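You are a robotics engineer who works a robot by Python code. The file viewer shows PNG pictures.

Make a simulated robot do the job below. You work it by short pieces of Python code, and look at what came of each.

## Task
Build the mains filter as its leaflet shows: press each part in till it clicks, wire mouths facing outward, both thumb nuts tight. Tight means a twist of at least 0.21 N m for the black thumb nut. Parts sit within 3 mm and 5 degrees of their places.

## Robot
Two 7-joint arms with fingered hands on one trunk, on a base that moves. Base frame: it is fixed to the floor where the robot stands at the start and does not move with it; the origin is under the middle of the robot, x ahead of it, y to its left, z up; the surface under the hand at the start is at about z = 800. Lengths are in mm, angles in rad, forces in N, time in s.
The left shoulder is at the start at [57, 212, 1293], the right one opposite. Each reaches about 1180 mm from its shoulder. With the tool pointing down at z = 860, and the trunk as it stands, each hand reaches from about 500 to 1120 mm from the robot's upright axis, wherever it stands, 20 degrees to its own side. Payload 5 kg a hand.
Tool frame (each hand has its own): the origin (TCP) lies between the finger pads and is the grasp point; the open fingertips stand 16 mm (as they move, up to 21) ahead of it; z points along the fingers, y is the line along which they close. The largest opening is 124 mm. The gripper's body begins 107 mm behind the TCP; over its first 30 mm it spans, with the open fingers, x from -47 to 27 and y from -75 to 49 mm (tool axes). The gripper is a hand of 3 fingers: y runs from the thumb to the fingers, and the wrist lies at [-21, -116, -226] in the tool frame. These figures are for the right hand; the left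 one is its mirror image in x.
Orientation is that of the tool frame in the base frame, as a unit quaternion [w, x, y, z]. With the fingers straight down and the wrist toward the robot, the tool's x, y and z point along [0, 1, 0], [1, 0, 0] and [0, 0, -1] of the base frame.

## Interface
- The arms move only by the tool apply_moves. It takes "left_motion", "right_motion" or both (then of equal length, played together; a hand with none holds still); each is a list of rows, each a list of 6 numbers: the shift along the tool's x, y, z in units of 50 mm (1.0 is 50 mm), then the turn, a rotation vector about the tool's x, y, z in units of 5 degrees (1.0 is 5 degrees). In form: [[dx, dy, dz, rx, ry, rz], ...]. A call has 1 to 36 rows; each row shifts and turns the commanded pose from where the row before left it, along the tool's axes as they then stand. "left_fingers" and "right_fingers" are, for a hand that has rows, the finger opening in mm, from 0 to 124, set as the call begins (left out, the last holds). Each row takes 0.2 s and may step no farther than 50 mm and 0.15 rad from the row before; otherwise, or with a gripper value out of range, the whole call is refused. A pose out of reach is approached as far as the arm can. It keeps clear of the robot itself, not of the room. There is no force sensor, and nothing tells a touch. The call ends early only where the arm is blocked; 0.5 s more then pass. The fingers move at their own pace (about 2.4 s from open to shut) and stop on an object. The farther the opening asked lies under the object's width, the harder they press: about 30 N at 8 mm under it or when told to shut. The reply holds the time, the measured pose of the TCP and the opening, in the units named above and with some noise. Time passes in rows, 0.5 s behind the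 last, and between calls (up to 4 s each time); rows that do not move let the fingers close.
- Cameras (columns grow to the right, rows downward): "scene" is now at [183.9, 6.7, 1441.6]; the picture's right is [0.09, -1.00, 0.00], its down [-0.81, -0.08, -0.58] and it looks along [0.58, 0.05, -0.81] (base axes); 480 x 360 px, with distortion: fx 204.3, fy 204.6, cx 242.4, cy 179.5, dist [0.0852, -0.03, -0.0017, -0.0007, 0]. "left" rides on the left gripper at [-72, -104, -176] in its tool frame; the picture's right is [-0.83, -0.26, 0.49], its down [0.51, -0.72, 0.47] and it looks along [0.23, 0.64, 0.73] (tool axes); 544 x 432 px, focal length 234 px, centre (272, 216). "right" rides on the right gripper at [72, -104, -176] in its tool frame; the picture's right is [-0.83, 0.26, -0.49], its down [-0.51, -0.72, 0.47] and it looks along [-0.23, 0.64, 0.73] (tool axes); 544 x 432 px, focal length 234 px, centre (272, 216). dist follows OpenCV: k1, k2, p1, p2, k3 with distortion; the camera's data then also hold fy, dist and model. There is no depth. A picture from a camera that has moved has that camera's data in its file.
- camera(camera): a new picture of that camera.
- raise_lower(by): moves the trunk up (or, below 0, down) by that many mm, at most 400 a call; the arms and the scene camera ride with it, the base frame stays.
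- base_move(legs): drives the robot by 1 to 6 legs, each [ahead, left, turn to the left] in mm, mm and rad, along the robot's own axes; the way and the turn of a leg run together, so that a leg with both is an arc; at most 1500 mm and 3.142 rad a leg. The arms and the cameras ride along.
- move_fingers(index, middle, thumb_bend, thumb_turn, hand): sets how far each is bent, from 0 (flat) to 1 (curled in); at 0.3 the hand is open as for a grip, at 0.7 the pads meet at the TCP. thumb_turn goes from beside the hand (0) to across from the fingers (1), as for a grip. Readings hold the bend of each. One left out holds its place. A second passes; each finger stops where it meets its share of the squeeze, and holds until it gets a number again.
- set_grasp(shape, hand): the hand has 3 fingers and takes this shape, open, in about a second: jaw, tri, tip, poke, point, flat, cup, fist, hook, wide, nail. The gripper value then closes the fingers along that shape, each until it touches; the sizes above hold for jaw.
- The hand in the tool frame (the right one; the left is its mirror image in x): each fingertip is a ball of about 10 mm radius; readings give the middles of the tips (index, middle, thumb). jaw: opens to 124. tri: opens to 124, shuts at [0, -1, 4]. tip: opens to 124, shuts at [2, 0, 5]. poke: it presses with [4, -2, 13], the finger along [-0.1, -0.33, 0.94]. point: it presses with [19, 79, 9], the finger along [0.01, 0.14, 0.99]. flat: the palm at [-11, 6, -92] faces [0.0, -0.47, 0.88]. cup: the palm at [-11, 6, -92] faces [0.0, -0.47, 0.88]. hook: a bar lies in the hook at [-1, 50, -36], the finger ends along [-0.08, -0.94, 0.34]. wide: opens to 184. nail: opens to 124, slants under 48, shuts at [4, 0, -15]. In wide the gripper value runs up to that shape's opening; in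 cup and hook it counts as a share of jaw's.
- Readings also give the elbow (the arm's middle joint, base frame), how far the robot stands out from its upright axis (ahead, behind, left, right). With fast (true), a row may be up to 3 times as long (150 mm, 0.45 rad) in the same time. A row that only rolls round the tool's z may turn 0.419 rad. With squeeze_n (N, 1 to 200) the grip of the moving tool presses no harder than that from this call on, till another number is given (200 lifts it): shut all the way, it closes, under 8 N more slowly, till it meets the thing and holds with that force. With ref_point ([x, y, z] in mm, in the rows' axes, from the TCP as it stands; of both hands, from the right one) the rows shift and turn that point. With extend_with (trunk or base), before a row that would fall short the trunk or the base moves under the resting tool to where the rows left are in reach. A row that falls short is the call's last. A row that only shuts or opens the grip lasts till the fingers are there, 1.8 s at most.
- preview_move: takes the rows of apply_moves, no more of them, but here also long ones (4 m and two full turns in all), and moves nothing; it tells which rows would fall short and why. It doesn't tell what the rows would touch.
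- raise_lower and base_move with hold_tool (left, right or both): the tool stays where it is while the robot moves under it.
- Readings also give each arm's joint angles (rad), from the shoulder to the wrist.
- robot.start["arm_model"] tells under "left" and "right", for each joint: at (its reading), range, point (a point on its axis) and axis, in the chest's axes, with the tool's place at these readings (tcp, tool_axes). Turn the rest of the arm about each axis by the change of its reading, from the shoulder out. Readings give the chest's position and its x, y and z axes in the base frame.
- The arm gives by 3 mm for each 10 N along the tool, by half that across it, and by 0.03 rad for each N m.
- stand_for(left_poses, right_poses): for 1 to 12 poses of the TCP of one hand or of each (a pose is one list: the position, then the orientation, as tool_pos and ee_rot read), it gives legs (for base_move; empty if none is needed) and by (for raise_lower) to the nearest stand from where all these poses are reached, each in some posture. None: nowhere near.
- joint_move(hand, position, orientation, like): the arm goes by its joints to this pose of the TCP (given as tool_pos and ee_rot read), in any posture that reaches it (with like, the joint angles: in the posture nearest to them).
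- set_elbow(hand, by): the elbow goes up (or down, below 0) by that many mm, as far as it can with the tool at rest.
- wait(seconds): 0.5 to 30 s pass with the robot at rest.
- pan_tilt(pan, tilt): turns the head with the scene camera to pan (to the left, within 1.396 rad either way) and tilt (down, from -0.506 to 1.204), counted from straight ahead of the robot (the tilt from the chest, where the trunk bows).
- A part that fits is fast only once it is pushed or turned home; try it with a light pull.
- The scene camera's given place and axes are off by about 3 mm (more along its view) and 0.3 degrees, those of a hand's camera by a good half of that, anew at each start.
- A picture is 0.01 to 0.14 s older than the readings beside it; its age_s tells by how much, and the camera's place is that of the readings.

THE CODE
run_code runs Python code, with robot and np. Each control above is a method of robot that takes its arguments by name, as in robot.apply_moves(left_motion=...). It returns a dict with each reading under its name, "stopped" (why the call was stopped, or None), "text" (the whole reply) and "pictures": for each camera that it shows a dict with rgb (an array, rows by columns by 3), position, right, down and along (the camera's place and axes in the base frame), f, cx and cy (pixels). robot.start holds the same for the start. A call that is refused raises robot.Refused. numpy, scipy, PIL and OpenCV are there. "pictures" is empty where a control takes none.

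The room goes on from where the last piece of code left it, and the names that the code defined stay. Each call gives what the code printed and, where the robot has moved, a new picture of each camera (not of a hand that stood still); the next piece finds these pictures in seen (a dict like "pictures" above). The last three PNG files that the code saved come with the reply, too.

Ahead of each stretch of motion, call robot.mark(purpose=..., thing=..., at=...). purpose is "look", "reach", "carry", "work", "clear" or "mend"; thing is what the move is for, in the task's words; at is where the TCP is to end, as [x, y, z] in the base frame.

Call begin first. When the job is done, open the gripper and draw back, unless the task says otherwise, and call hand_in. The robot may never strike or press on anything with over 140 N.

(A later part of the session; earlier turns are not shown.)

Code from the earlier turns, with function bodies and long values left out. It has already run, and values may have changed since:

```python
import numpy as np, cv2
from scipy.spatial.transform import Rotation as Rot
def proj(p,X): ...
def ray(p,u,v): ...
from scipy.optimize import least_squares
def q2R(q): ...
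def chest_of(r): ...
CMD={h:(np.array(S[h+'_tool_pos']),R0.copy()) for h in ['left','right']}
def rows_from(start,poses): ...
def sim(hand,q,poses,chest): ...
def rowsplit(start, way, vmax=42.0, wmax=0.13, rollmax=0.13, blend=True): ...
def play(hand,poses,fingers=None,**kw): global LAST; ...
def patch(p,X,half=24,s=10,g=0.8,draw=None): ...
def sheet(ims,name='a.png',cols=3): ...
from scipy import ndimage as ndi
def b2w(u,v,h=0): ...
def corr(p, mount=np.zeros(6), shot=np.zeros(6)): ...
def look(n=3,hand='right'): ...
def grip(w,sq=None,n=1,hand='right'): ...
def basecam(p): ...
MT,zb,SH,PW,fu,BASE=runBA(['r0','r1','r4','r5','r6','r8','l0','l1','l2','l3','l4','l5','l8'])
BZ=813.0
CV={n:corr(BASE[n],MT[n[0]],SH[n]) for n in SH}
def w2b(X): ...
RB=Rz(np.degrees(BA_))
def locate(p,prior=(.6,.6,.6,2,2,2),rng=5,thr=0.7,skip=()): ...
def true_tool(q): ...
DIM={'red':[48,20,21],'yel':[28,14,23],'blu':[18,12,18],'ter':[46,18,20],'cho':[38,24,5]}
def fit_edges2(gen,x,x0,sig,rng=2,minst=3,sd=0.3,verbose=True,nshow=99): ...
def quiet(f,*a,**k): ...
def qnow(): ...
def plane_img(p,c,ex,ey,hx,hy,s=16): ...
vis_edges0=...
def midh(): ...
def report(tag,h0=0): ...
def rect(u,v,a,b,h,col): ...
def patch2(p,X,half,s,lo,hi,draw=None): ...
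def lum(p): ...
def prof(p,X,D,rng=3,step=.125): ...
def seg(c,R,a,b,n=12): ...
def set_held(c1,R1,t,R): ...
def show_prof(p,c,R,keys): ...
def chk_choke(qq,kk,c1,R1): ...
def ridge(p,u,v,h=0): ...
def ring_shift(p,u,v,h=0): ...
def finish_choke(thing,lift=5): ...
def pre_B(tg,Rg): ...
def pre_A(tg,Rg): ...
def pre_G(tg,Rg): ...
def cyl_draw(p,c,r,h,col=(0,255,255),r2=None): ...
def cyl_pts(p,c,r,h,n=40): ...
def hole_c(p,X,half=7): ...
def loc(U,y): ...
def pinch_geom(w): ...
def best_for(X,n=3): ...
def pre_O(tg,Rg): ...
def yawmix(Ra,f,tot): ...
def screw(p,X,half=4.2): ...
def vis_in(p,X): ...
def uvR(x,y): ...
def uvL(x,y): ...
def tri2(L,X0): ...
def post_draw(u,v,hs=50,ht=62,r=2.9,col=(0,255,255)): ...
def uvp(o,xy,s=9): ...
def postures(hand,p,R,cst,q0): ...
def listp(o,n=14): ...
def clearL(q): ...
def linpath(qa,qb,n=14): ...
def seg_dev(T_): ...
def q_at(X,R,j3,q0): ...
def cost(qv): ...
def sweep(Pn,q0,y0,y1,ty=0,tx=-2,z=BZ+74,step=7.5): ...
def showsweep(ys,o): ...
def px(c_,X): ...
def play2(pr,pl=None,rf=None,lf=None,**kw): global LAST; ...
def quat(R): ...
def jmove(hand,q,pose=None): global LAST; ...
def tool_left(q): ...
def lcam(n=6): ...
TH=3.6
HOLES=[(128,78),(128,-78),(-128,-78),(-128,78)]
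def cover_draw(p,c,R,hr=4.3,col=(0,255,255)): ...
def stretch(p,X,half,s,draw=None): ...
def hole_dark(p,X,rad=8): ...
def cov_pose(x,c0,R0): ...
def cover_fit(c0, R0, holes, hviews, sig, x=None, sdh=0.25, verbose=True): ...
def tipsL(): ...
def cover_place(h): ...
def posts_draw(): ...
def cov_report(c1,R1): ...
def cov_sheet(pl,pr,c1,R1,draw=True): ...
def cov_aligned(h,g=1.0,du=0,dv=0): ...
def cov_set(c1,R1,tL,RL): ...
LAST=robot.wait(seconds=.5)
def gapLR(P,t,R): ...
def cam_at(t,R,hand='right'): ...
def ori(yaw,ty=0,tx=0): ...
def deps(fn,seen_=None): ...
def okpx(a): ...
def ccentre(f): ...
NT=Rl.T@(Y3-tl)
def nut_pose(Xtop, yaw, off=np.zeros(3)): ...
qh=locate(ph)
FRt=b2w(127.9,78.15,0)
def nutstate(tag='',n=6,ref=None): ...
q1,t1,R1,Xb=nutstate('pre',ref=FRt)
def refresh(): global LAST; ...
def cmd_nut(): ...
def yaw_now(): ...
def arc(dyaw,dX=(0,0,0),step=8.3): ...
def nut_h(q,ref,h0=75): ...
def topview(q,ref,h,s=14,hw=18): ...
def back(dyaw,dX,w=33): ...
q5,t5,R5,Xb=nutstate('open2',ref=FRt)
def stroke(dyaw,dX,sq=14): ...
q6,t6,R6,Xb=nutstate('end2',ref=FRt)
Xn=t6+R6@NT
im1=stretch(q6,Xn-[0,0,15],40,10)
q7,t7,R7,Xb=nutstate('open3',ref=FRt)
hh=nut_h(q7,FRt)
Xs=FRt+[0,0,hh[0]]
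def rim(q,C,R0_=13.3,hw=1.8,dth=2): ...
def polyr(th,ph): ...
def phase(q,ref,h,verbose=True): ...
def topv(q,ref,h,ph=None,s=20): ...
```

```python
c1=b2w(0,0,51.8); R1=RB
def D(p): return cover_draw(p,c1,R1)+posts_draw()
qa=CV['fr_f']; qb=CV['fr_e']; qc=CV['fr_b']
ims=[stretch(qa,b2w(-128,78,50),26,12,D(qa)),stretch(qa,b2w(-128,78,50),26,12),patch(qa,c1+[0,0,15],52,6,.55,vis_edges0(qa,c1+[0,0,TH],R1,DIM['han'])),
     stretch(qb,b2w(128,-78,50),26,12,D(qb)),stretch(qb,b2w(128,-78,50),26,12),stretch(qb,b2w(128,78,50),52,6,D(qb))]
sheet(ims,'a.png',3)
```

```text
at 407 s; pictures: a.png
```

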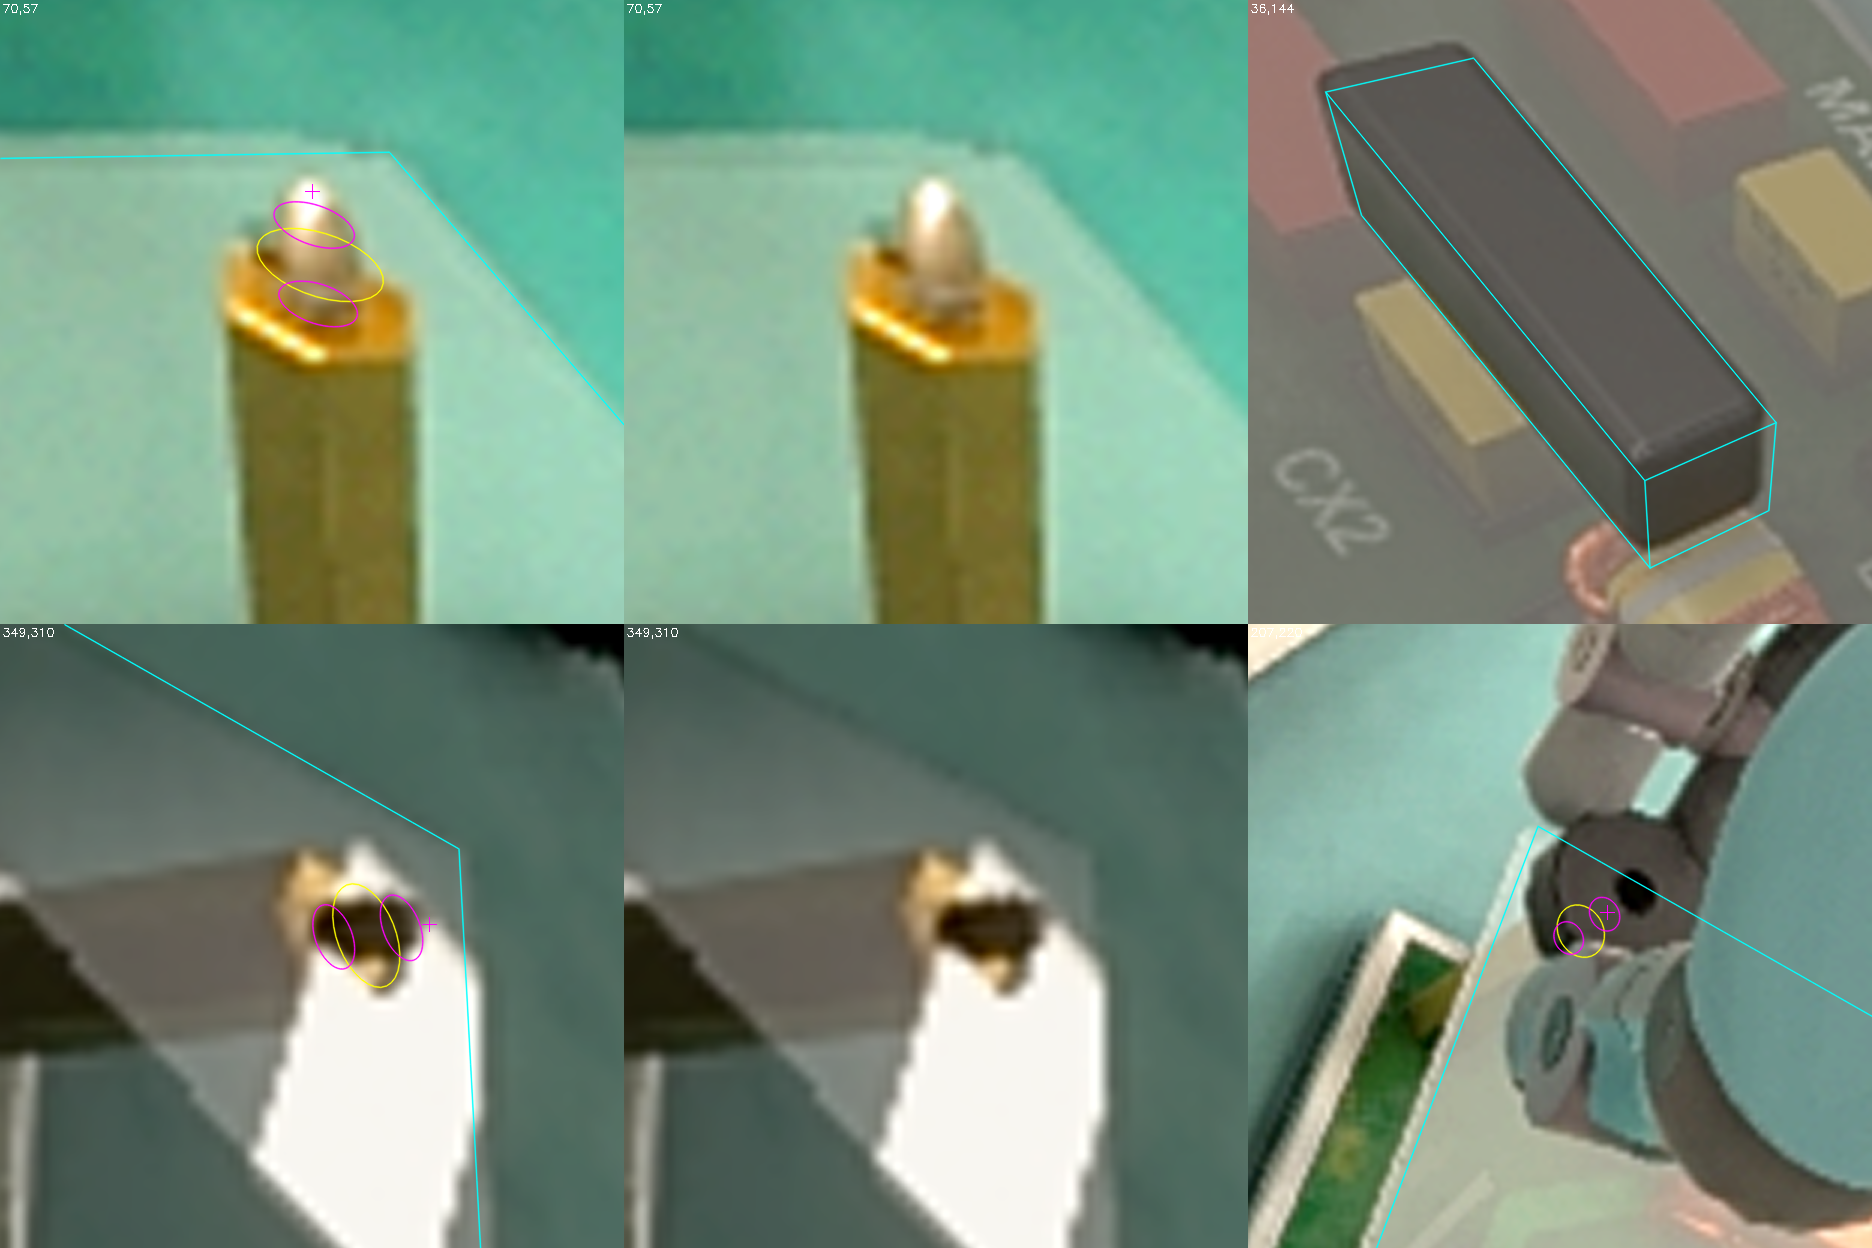

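```python
views=[qh,q1,CV['fr_a'],CV['fr_b'],CV['fr_d'],CV['fr_f'],CV['n1_grip']]
c,R=cover_fit(c1,R1,[],views,(3,3,3,.5,.5,1)); print(w2b(c))
def covgen(y):
    c,R=cov_pose(y[:6],c1,R1); out=[]; a,b=y[6:8]
    for p in EV:
        for (ax,sg) in ((0,1),(0,-1),(1,1),(1,-1)):
            s=np.linspace(-.93,.93,40); n=np.zeros(3); n[ax]=sg
            U=np.c_[np.full(40,sg*a),s*b,np.zeros(40)] if ax==0 else np.c_[s*a,np.full(40,sg*b),np.zeros(40)]
            U0=np.c_[np.full(40,sg*141),s*91,np.zeros(40)] if ax==0 else np.c_[s*141,np.full(40,sg*91),np.zeros(40)]
            facing=(R1@n)@(p['position']-(c1+R1@U0[20]))>0
            U[:,2]=0 if facing else y[8]
            X0=c1+U0@R1.T; uv=proj(p,X0); m=((X0-p['position'])@p['along']>30)&(uv[:,0]>6)&(uv[:,1]>6)&(uv[:,1]<425)&((uv[:,0]<240)|((uv[:,1]>325)&(uv[:,0]<430))|((uv[:,1]<140)&(uv[:,0]<530)))
            if m.sum()>1: out.append((p,c+U[m]@R.T,np.tile(R@np.eye(3)[1-ax],(m.sum(),1)),None))
    return out
EV=[qh,CV['fr_a'],CV['fr_b'],CV['fr_c'],CV['fr_d'],CV['fr_e'],CV['fr_f'],CV['n1_grip']]
x0=np.array([0,0,0,0,0,0,141,91,3.6]); x=x0.copy()
for rg in (3,2,1.5): x=fit_edges2(covgen,x,x0,(3,3,3,.5,.5,1,1,1,.5),rng=rg,minst=2)
c,R=cov_pose(x[:6],c1,R1); print([w2b(c+R@[u,v,0]) for u,v in HOLES])
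```

```text
cover fit [-0.88, 0.6, 2.14, -0.43, 0.41, 0.29] sd [0.09, 0.15, 0.2, 0.28, 0.25, 0.12] hole px []
[-0.9 -0.6 53.9]
fit [-0.48, 1.4, -0.36, -0.17, -0.04, 0.16, 142.04, 91.67, 4.22] 
   sd [0.09, 0.14, 0.17, 0.05, 0.05, 0.04, 0.14, 0.13, 0.25] n 466 med px 0.15
fit [-0.51, 1.47, -0.4, -0.2, -0.04, 0.14, 142.12, 91.69, 4.22] 
   sd [0.08, 0.14, 0.17, 0.05, 0.04, 0.04, 0.13, 0.12, 0.24] n 465 med px 0.16
fit [-0.5, 1.4, -0.37, -0.18, -0.05, 0.15, 142.04, 91.67, 4.25] 
   sd [0.08, 0.14, 0.17, 0.05, 0.04, 0.04, 0.14, 0.12, 0.24] n 464 med px 0.16
[array([126.3,  78.4,  51.8]), array([126.7, -77.6,  51.9]), array([-129.3,  -78.3,   51. ]), array([-129.7,   77.7,   51. ])]
at 407 s; pictures: none, as the robot has not moved
```

```python
def stroke(dyaw,dX,sq=14,push=0):
    t,R=CMD['right']; ps=[CMD['right']]; a=arc(dyaw,dX)
    ps+=[(p-[0,0,push*min(1,(i+1)/2)],Rr) for i,(p,Rr) in enumerate(a)]
    o=sim('right',qnow(),ps,chest_of(LAST)); cl=min(a[0][0] for a in o); assert cl>12,cl
    pv=robot.preview_move(right_motion=rows_from(CMD['right'],ps))['text']; assert 'every row is in reach' in pv, pv
    r=play('right',ps,fingers=0,squeeze_n=sq); Rm=q2R(r['right_ee_rot']); 
    print(r['stopped'],'gap',r['right_finger_gap'],'yaw lag mrad %.1f'%(Rot.from_matrix(Rm@CMD['right'][1].T).as_rotvec()[2]*1e3)); return r
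def endview(tag,ref):
    q,t,R,Xb=nutstate(tag,ref=ref); h=nut_h(q,ref,t[2]-BZ-1); lag=Rot.from_matrix(R@CMD['right'][1].T).as_rotvec()[2]*1e3
    print('   nut top',h,'phase',phase(q,ref,h[0])[:3],'yaw %.0f'%yaw_now(),'vis lag %.1f'%lag); CV[tag]=q
    return stretch(q,ref+[0,0,h[0]-15],40,10),h
stroke(-113,RB@np.array([0.2,-0.2,-0.5]),sq=18,push=2.2)
im1,h=endview('fr_end3',FRt)
back(113,RB@np.array([-0.2,0.2,2.5]))
im2,h=endview('fr_open4',FRt)
sheet([im1,im2],'a.png',2)
```

```text
None gap 19.8 yaw lag mrad 2.5
locate right 2 labels, shot [-0.7  3.4  0.1  0.5  0.5  1.2] rms px 0.15
fr_end3 cmd h 72.0 vis-cmd [-4.58, 1.51, 0.96] fk-cmd [-4.15, 0.49, 1.55] 
   rigid nut top [-0.04, -0.03, 71.11] bottom [-0.06, -0.12, 56.11] hole px [1.44, -1.32] tips [[12.7, 16.8, 4.9], [-11.3, 15.7, 4.8], [0.0, -20.4, 2.7]] t 411.5
   nut top (np.float64(74.01), np.float64(0.22)) phase (np.float64(27.5), np.float64(0.129), np.float64(0.217)) yaw -68 vis lag 3.1
clear 19 end q [1.78, 0.47, -2.14, 1.41, 1.17, -0.43, 0.73]
None [1.766, 0.466, -2.115, 1.401, 1.176, -0.438, 0.716] 32.3
locate right 8 labels, shot [0.3 2.6 1.  1.5 0.9 1.9] rms px 0.08
fr_open4 cmd h 74.5 vis-cmd [-4.25, 1.95, 1.73] fk-cmd [-3.18, 0.51, 2.13] 
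   rigid nut top [0.09, 0.61, 74.37] bottom [0.08, 0.64, 59.37] hole px [-0.44, 0.14] tips [[13.6, 26.1, 4.8], [-11.7, 26.2, 3.4], [0.0, -26.9, 4.1]] t 416.0
   nut top (np.float64(74.54), np.float64(0.14)) phase (np.float64(29.0), np.float64(0.132), np.float64(0.219)) yaw 45 vis lag 3.2
at 416 s; pictures: scene, a.png
```

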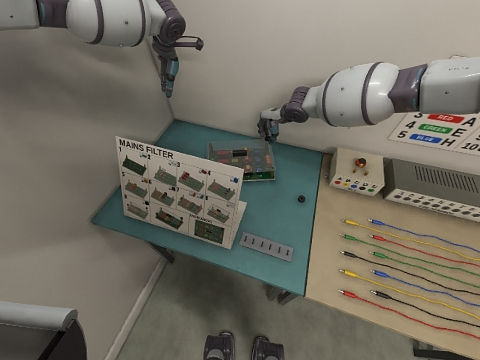

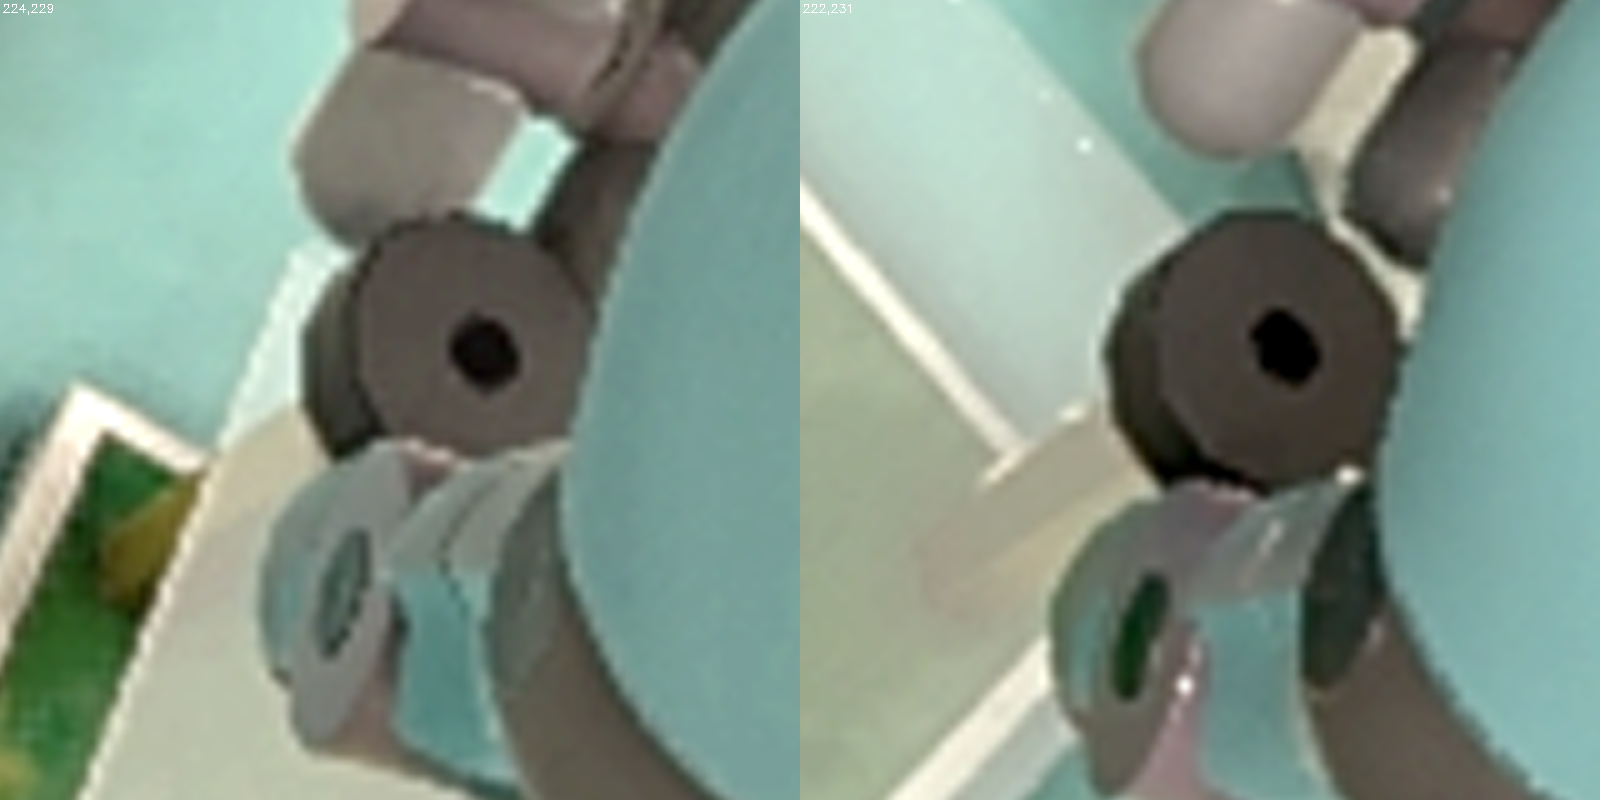

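```python
def rollposes(deg,dz=0,dxy=(0,0,0)):
    # plain roll about the tool's z (deg>0: clockwise from above); small shifts ride in the slow first and last rows
    prof=np.array([7,13,16,17,17,17,13,7.]); n=max(3,int(np.ceil((abs(deg)-14)/16.6))+2)
    mid=np.ones(n-2); 
    if n>=6: mid[0]=mid[-1]=.78
    st=np.r_[7,mid/mid.sum()*(abs(deg)-14),7]*np.sign(deg); t,R=CMD['right']; d=np.array(dxy,float)+[0,0,dz]; out=[]
    for i,a in enumerate(np.cumsum(st)): out.append((t+d*(1 if i==n-1 else .5),R@Rot.from_euler('z',a,degrees=True).as_matrix()))
    return out
def rrun(ps,**kw):
    global LAST
    o=sim('right',qnow(),rowsplit(CMD['right'],ps[1:]),chest_of(LAST)); cl=min(a[0][0] for a in o); assert cl>12,cl
    rows=np.array(rows_from(CMD['right'],ps)); rows[np.abs(rows)<1e-6]=0; rows=rows.tolist()
    pv=robot.preview_move(right_motion=rows)['text']; assert 'every row is in reach' in pv, pv
    r=robot.apply_moves(right_motion=rows,**kw); LAST=r; CMD['right']=ps[-1]; 
    lag=Rot.from_matrix(q2R(r['right_ee_rot'])@CMD['right'][1].T).as_rotvec()[2]*1e3
    print(r['stopped'],'t',r['clock'],'gap',r['right_finger_gap'],'yaw lag %.1f'%lag,'q',np.round(r['right_joint angles'],2).tolist()); assert r['stopped'] is None; return r
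def turn(deg=113,sq=14,dz=-0.3,dxy=(0,0,0)): return rrun([CMD['right']]+rollposes(deg,dz,dxy),right_fingers=0,squeeze_n=sq)
def ret(deg=113,dz=0,dxy=(0,0,0),w=35): return rrun([CMD['right']]+rollposes(-deg,dz,dxy),right_fingers=w)
print(np.round(rows_from(CMD['right'],rollposes(113,-.3)),3).tolist())
turn(113,14,-0.5); im1,h=endview('fr_end4',FRt)
ret(113); im2,h=endview('fr_open5',FRt)
sheet([im1,im2],'a.png',2)
```

```text
[[0.0, -0.0, 0.003, -0.0, 0.0, 1.4], [0.0, 0.0, 0.0, 0.0, 0.0, 2.778], [0.0, 0.0, 0.0, -0.0, 0.0, 3.561], [0.0, 0.0, 0.0, 0.0, -0.0, 3.561], [0.0, 0.0, 0.0, -0.0, 0.0, 3.561], [0.0, 0.0, 0.0, -0.0, -0.0, 3.561], [0.0, 0.0, 0.0, 0.0, 0.0, 2.778], [-0.0, 0.0, 0.003, 0.0, 0.0, 1.4]]
None t 418.8 gap 16.8 yaw lag 4.6 q [1.56, 0.15, -1.77, 1.04, 1.03, -1.7, 2.37]
few labels ['CY1']
fr_end4 cmd h 74.0 vis-cmd [-0.64, 1.07, 1.47] fk-cmd [-1.19, 1.77, 1.48] 
   rigid nut top [3.44, -1.19, 73.61] bottom [3.05, -1.0, 58.62] hole px [-0.15, 0.41] tips [[12.9, 14.5, 4.5], [-13.1, 16.3, 5.0], [0.5, -22.5, 3.5]] t 418.8
   nut top (np.float64(78.24), np.float64(0.66)) phase (np.float64(10.5), np.float64(0.162), np.float64(0.215)) yaw -68 vis lag 2.8
None t 422.1 gap 35.7 yaw lag 7.7 q [1.77, 0.46, -2.13, 1.4, 1.18, -0.42, 0.72]
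locate right 8 labels, shot [-0.5  2.3  0.2  1.6  1.2  5.1] rms px 0.08
fr_open5 cmd h 74.0 vis-cmd [-3.96, 1.07, 0.51] fk-cmd [-1.6, -0.19, -0.14] 
   rigid nut top [0.37, -0.27, 72.66] bottom [0.37, -0.25, 57.66] hole px [0.86, -1.17] tips [[13.7, 28.2, 5.3], [-12.1, 27.2, 4.6], [0.0, -28.9, 3.1]] t 422.1
   nut top (np.float64(74.46), np.float64(0.03)) phase (np.float64(10.0), np.float64(0.147), np.float64(0.233)) yaw 45 vis lag 8.9
at 422 s; pictures: scene, right, a.png
```

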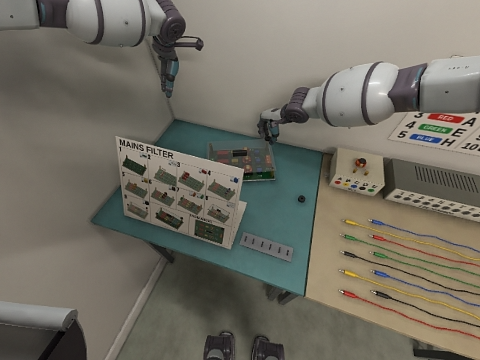

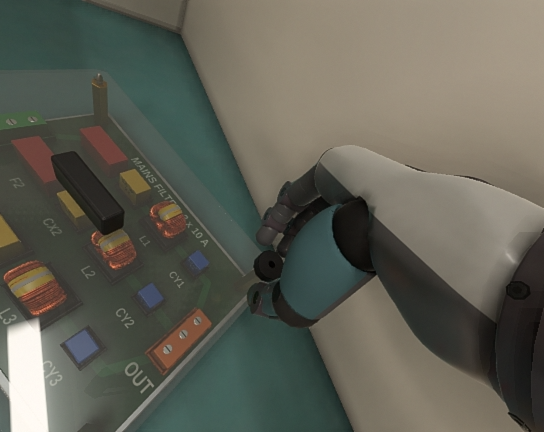

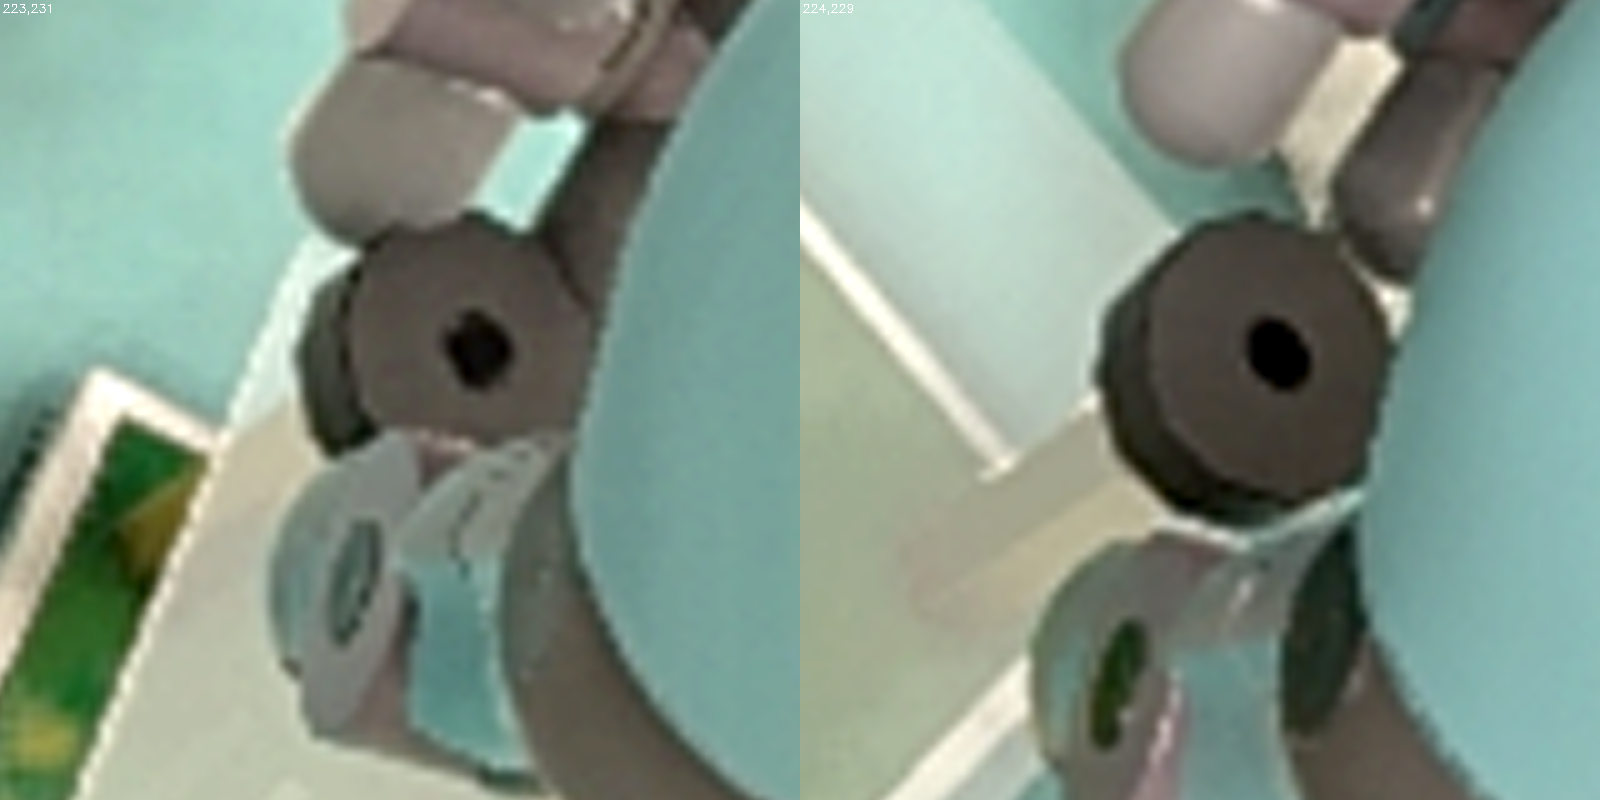

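```python
HIST={'fr':[75.67,75.13,74.97,74.54,74.46]}
def tang(r=None):
    f=np.array((r or LAST)['right_fingertips']); return round(float((f[0,0]+f[1,0])/2-0.3-f[2,0]),1)
def cycle(key,ref,deg=113,sq=14,dz=-0.27,dxy=(0,0,0)):
    r=turn(deg,sq,dz); lag=Rot.from_matrix(q2R(r['right_ee_rot'])@CMD['right'][1].T).as_rotvec()[2]*1e3; tg_=tang(); pe=look(3); CV[key+'_end']=pe
    print('   end tips',r['right_fingertips'],'tangential',tg_)
    if abs(tg_)>3 or lag>11: print('LOADED'); return None
    ret(deg,0,dxy); q=quiet(locate,look(6)); t,R=true_tool(q); h=nut_h(q,ref,HIST[key][-1]); ph=phase(q,ref,h[0]); HIST[key].append(float(h[0])); CV[key+'_%d'%len(HIST[key])]=q
    print('   nut top',float(h[0]),'side',float(h[1]),'phase',float(ph[0]),'tool',(RB.T@(t-ref)).round(1).tolist()); return q
for i in range(3):
    q=cycle('fr',FRt)
    if q is None: break
print(HIST)
```

```text
None t 425.3 gap 16.1 yaw lag 4.6 q [1.57, 0.14, -1.78, 1.04, 1.04, -1.7, 2.37]
   end tips [[13.0, 15.8, 5.9], [-13.0, 16.8, 4.6], [0.6, -21.5, 4.4]] tangential -0.9
None t 428.6 gap 35.1 yaw lag 7.6 q [1.78, 0.47, -2.13, 1.41, 1.17, -0.44, 0.73]
   nut top 73.85 side -0.07 phase 16.5 tool [0.1, -1.0, 75.1]
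None t 431.7 gap 17.8 yaw lag 0.3 q [1.57, 0.14, -1.79, 1.03, 1.06, -1.7, 2.37]
   end tips [[13.0, 17.2, 5.0], [-12.5, 17.3, 5.1], [-0.3, -20.6, 4.1]] tangential 0.2
None t 435.1 gap 35.0 yaw lag 5.8 q [1.78, 0.46, -2.13, 1.4, 1.18, -0.43, 0.72]
   nut top 73.59 side 0.02 phase 26.0 tool [-1.0, -0.2, 75.1]
None t 438.4 gap 16.3 yaw lag 0.7 q [1.57, 0.14, -1.79, 1.04, 1.05, -1.7, 2.37]
   end tips [[13.7, 15.9, 4.7], [-11.9, 18.7, 5.7], [-0.5, -20.9, 4.0]] tangential 1.1
None t 441.7 gap 34.0 yaw lag 4.0 q [1.78, 0.46, -2.14, 1.4, 1.17, -0.42, 0.74]
   nut top 73.45 side 0.01 phase 7.0 tool [-0.2, -0.1, 74.5]
{'fr': [75.67, 75.13, 74.97, 74.54, 74.46, 73.85, 73.59, 73.45]}
at 442 s; pictures: scene
```

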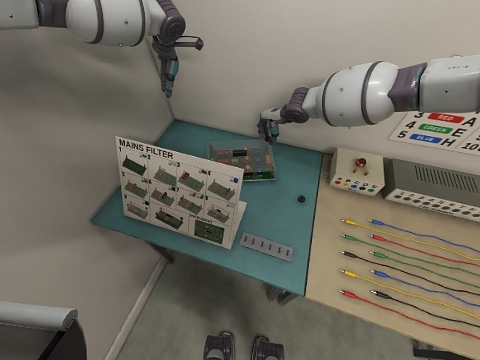

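```python
for i in range(4):
    q=cycle('fr',FRt,dz=-0.22)
    if q is None: break
print(HIST)
if q is not None: sheet([stretch(q,FRt+[0,0,60],40,10)],'a.png',1)
```

```text
None t 444.7 gap 16.7 yaw lag 2.6 q [1.56, 0.15, -1.77, 1.05, 1.04, -1.7, 2.37]
   end tips [[11.6, 16.7, 5.2], [-13.1, 16.2, 4.9], [0.4, -20.8, 2.9]] tangential -1.5
None t 448.1 gap 33.8 yaw lag 5.8 q [1.78, 0.46, -2.14, 1.4, 1.18, -0.42, 0.72]
   nut top 73.26 side -0.07 phase 11.5 tool [-0.4, -1.0, 74.1]
None t 451.2 gap 19.0 yaw lag -3.7 q [1.57, 0.14, -1.78, 1.04, 1.05, -1.7, 2.38]
   end tips [[12.6, 16.9, 3.4], [-12.3, 18.4, 3.8], [-0.6, -21.1, 3.7]] tangential 0.4
None t 454.4 gap 36.1 yaw lag 3.2 q [1.77, 0.46, -2.12, 1.4, 1.17, -0.44, 0.72]
   nut top 72.52 side -0.25 phase 21.0 tool [-0.3, -1.3, 73.6]
None t 457.3 gap 20.1 yaw lag 4.6 q [1.57, 0.14, -1.78, 1.04, 1.04, -1.7, 2.37]
   end tips [[13.0, 16.4, 4.0], [-13.1, 16.3, 3.8], [0.3, -22.2, 2.9]] tangential -0.6
None t 460.6 gap 35.8 yaw lag 7.7 q [1.78, 0.46, -2.13, 1.4, 1.18, -0.43, 0.72]
   nut top 72.36 side -0.01 phase 3.0 tool [-0.4, -0.3, 73.4]
None t 463.6 gap 18.2 yaw lag 4.6 q [1.57, 0.14, -1.78, 1.04, 1.04, -1.7, 2.37]
   end tips [[12.6, 15.4, 5.4], [-12.9, 17.7, 5.1], [1.5, -22.2, 2.4]] tangential -2.0
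None t 466.9 gap 34.2 yaw lag 1.3 q [1.78, 0.46, -2.13, 1.4, 1.16, -0.43, 0.74]
   nut top 72.44 side 0.01 phase 13.0 tool [0.3, -0.6, 74.2]
{'fr': [75.67, 75.13, 74.97, 74.54, 74.46, 73.85, 73.59, 73.45, 73.26, 72.52, 72.36, 72.44]}
at 467 s; pictures: scene, a.png
```

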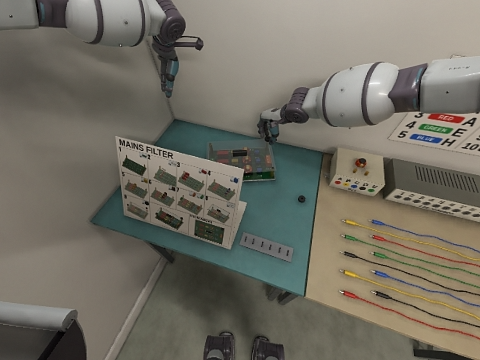

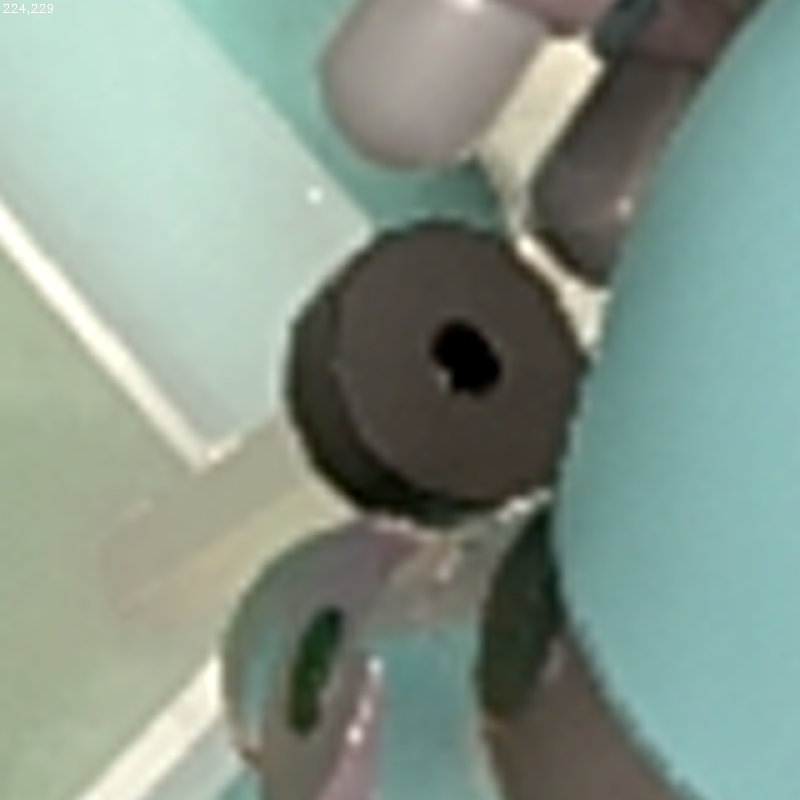

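```python
for i in range(3):
    q=cycle('fr',FRt,dz=-0.22)
    if q is None: break
print(HIST)
```

```text
None t 469.7 gap 16.3 yaw lag -1.7 q [1.57, 0.14, -1.78, 1.04, 1.05, -1.7, 2.37]
   end tips [[11.9, 16.0, 4.7], [-12.5, 17.7, 3.8], [0.0, -22.8, 3.7]] tangential -0.6
None t 473.0 gap 34.3 yaw lag 12.1 q [1.78, 0.46, -2.13, 1.4, 1.18, -0.43, 0.71]
   nut top 72.1 side -0.18 phase 27.5 tool [-0.8, -0.6, 73.3]
None t 476.1 gap 17.2 yaw lag 0.3 q [1.56, 0.14, -1.79, 1.04, 1.05, -1.7, 2.38]
   end tips [[12.5, 17.5, 4.2], [-12.1, 18.1, 5.6], [0.3, -20.8, 3.2]] tangential -0.4
None t 479.6 gap 34.8 yaw lag 3.2 q [1.78, 0.46, -2.14, 1.4, 1.18, -0.42, 0.73]
   nut top 72.07 side 0.03 phase 8.0 tool [-0.6, -0.1, 74.0]
None t 482.5 gap 18.7 yaw lag 2.6 q [1.57, 0.14, -1.79, 1.04, 1.05, -1.7, 2.37]
   end tips [[11.7, 15.5, 5.2], [-12.8, 17.4, 5.1], [-2.5, -21.7, 2.9]] tangential 1.6
None t 485.6 gap 34.1 yaw lag 7.6 q [1.78, 0.46, -2.13, 1.4, 1.17, -0.43, 0.73]
   nut top 71.45 side -0.12 phase 15.0 tool [-0.5, -0.9, 73.0]
{'fr': [75.67, 75.13, 74.97, 74.54, 74.46, 73.85, 73.59, 73.45, 73.26, 72.52, 72.36, 72.44, 72.1, 72.07, 71.45]}
at 486 s; pictures: scene
```

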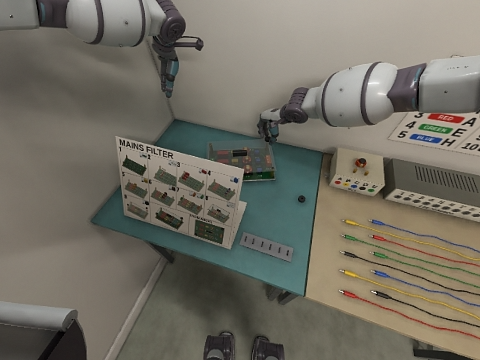

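```python
pe0=CV['fr_end']
r=turn(113,14,-0.22); print(r['right_fingertips'],tang())
pe=look(6); CV['fr_end']=pe
def endsheet(ps):
    ims=[]
    for p in ps:
        qv=corr(basecam(p),MT['r']); t,R=true_tool(qv); ims.append(stretch(qv,t+R@[0,0,12],40,10))
    sheet(ims,'a.png',len(ims))
endsheet([pe0,pe])
```

```text
None t 488.5 gap 19.1 yaw lag 12.8 q [1.57, 0.14, -1.79, 1.05, 1.05, -1.7, 2.37]
[[14.6, 16.8, 3.8], [-12.4, 17.0, 3.1], [-4.0, -21.0, 3.4]] 4.8
at 488 s; pictures: scene, right, a.png
```

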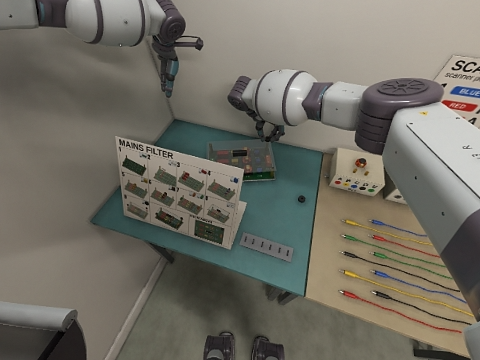

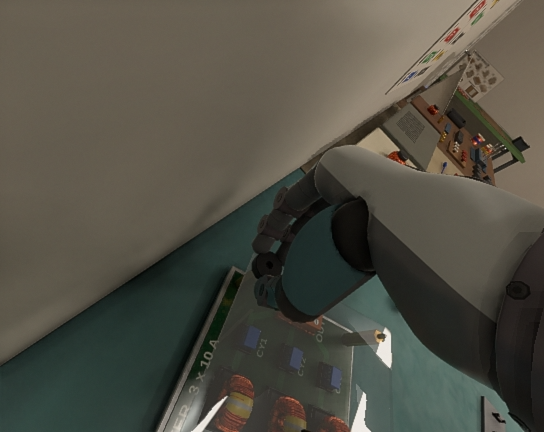

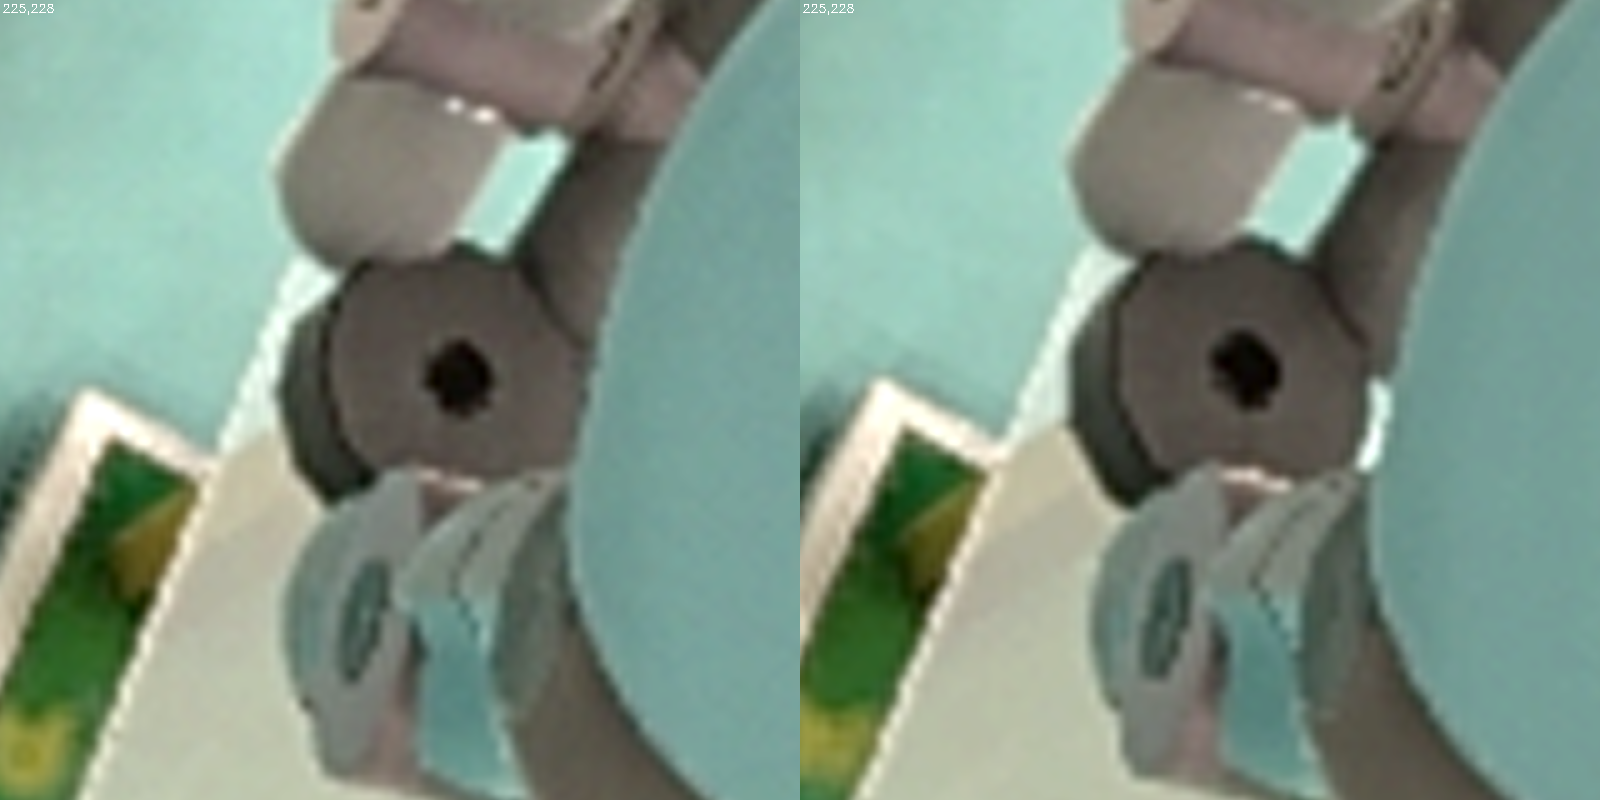

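```python
def relrot(pa,pb,mask=None):
    # rigid motion of the camera between two pictures from features, with rough depth from the known planes
    ga=cv2.cvtColor(np.asarray(pa['rgb'],np.uint8),cv2.COLOR_RGB2GRAY); gb=cv2.cvtColor(np.asarray(pb['rgb'],np.uint8),cv2.COLOR_RGB2GRAY)
    M=np.full(ga.shape,255,np.uint8); cv2.fillPoly(M,[np.array([(243,200),(270,172),(312,138),(360,136),(440,166),(544,190),(544,432),(505,432),(385,300),(330,330),(243,322)])],0)
    if mask is not None: M&=mask
    P0=cv2.goodFeaturesToTrack(ga,400,0.01,5,mask=M); P1,st,_=cv2.calcOpticalFlowPyrLK(ga,gb,P0,None,winSize=(11,11),maxLevel=2,criteria=(3,50,1e-3))
    P0=P0[st[:,0]==1,0]; P1=P1[st[:,0]==1,0]; qa=corr(basecam(pa),MT['r']); X=[]
    for u,v in P0:
        d=ray(qa,u,v); d=d/np.linalg.norm(d); o=qa['position']; s=[2500]
        if d[0]>1e-3: s.append((1035-o[0])/d[0])
        if d[2]<0:
            s1=(BZ+8-o[2])/d[2]; Y=o+s1*d
            if Y[1]>-1500 and Y[0]>500: s.append(s1)
        X.append(o+min(s)*d)
    X=np.array(X); f=least_squares(lambda s:np.r_[((proj(corr(qa,np.zeros(6),s),X)-P1)/.1).ravel(),s/np.array([2,2,2,20,20,20])],np.zeros(6),loss='cauchy')
    sd=np.sqrt(np.diag(np.linalg.inv(f.jac.T@f.jac))); print('n',len(X),'shift',f.x[:3].round(2).tolist(),'rot mrad',f.x[3:].round(1).tolist(),'sd',sd[3:].round(2).tolist(),'med px',(np.median(np.abs(f.fun))*.1).round(2)); return f.x
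relrot(pe0,pe)
for k in ('fr_c','fr_e','fr_end3','fr_end4'):
    a=CV[k]; Rd=Rot.from_matrix(pe['cmd'][1]@a['cmd'][1].T).as_rotvec()*1e3; print(k,'cmd diff',Rd.round(1).tolist())
    a2=dict(a); a2.pop('cmd'); 
    relrot(a,pe)
```

```text
n 269 shift [-1.23, 0.02, 0.84] rot mrad [3.9, 3.0, 8.5] sd [0.08, 0.25, 0.07] med px 0.21
fr_c cmd diff [28.5, -5.8, 0.1]
n 255 shift [-1.64, 0.43, -1.47] rot mrad [33.3, 1.3, 12.0] sd [0.12, 0.4, 0.07] med px 0.4
fr_e cmd diff [28.5, -5.8, 0.1]
n 250 shift [-0.92, -0.37, -0.83] rot mrad [28.5, -3.8, 12.4] sd [0.09, 0.3, 0.08] med px 0.28
fr_end3 cmd diff [28.5, -5.8, 0.1]
n 231 shift [-0.79, 0.3, 1.77] rot mrad [33.5, -7.8, 6.2] sd [0.09, 0.25, 0.08] med px 0.35
fr_end4 cmd diff [0.0, -0.0, -0.0]
n 250 shift [-1.23, 0.67, -1.61] rot mrad [0.1, 4.4, 3.2] sd [0.06, 0.21, 0.06] med px 0.12
at 488 s; pictures: none, as the robot has not moved
```

```python
r=grip(35); print(r['clock'],r['right_finger_gap'],r['right_fingertips']); po=look(6); relrot(po,pe)
r=rrun(rollposes(-113)); q=quiet(locate,look(6)); t,R=true_tool(q); h=nut_h(q,FRt,71); ph=phase(q,FRt,h[0]); HIST['fr'].append(float(h[0])); CV['fr_16']=q
print('   nut top',h,'phase',ph,'tool',(RB.T@(t-FRt)).round(1).tolist())
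sheet([stretch(CV['fr_15'],FRt+[0,0,60],40,10),stretch(q,FRt+[0,0,60],40,10)],'a.png',2)
```

```text
489.9 35.7 [[13.5, 27.2, 5.0], [-11.6, 27.1, 3.9], [-1.3, -28.8, 4.2]]
n 260 shift [0.32, 0.16, 0.37] rot mrad [2.1, 0.2, 4.9] sd [0.06, 0.24, 0.05] med px 0.15
None t 492.0 gap 35.8 yaw lag -0.5 q [1.78, 0.46, -2.13, 1.4, 1.17, -0.43, 0.73]
   nut top (np.float64(71.81), np.float64(0.05)) phase (np.float64(29.0), np.float64(0.148), np.float64(0.208), [70, 83]) tool [-0.2, -0.8, 73.0]
at 492 s; pictures: scene, right, a.png
```

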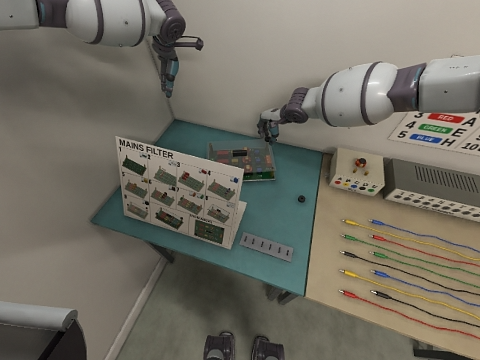

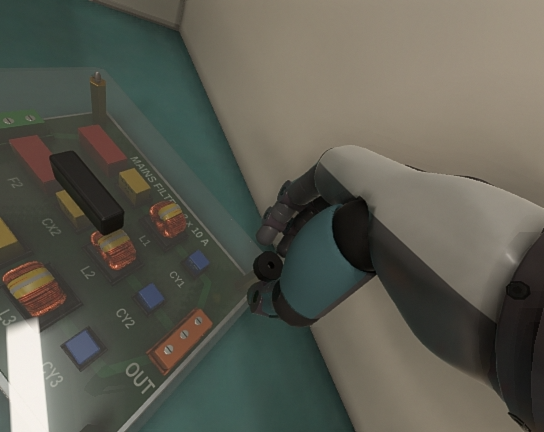

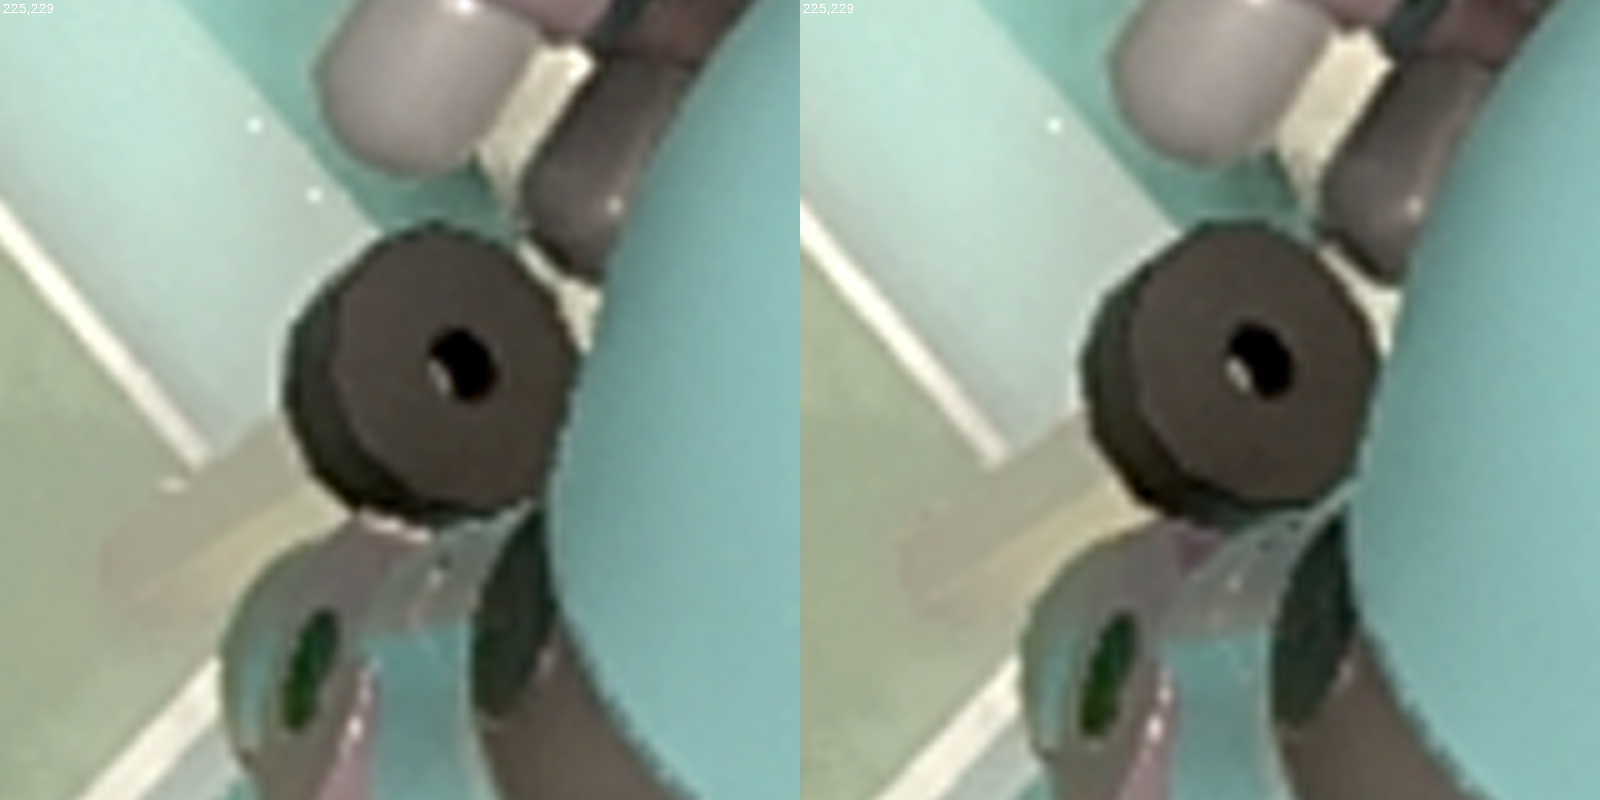

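```python
robot.mark(purpose='work',thing='black thumb nut (first): tighten',at=CMD['right'][0].tolist())
def slowroll(deg,step=8):
    t,R=CMD['right']; n=int(np.ceil(abs(deg)/step)); return [(t.copy(),R@Rot.from_euler('z',deg*(i+1)/n,degrees=True).as_matrix()) for i in range(n)]
def loaded(tag,ref,h=71.1):
    p=look(6); q=quiet(locate,p); t,R=true_tool(q); lag=Rot.from_matrix(R@CMD['right'][1].T).as_rotvec()[2]*1e3; CV[tag]=q
    print(tag,'yaw %.0f'%yaw_now(),'vis lag %.1f'%lag,'tips',LAST['right_fingertips'],'tang',tang(),'phase',[float(a) for a in phase(q,ref,h)[:3]],'tool',(RB.T@(t-ref)).round(1).tolist()); return q
rrun([CMD['right']]+slowroll(45,7.5),right_fingers=0,squeeze_n=20)
qa=loaded('fr_t1',FRt)
sheet([topv(CV['fr_16'],FRt,71.1,29),topv(qa,FRt,71.1,phase(qa,FRt,71.1)[0])],'a.png',2)
```

```text
None t 494.4 gap 16.6 yaw lag 11.3 q [1.68, 0.41, -1.97, 1.46, 0.78, -1.03, 1.65]
fr_t1 yaw -0 vis lag 11.8 tips [[12.8, 14.6, 4.5], [-10.5, 18.8, 4.5], [-5.1, -19.2, 3.7]] tang 6.0 phase [25.5, 0.171, 0.214] tool [-1.7, -0.2, 73.4]
at 494 s; pictures: scene, right, a.png
```

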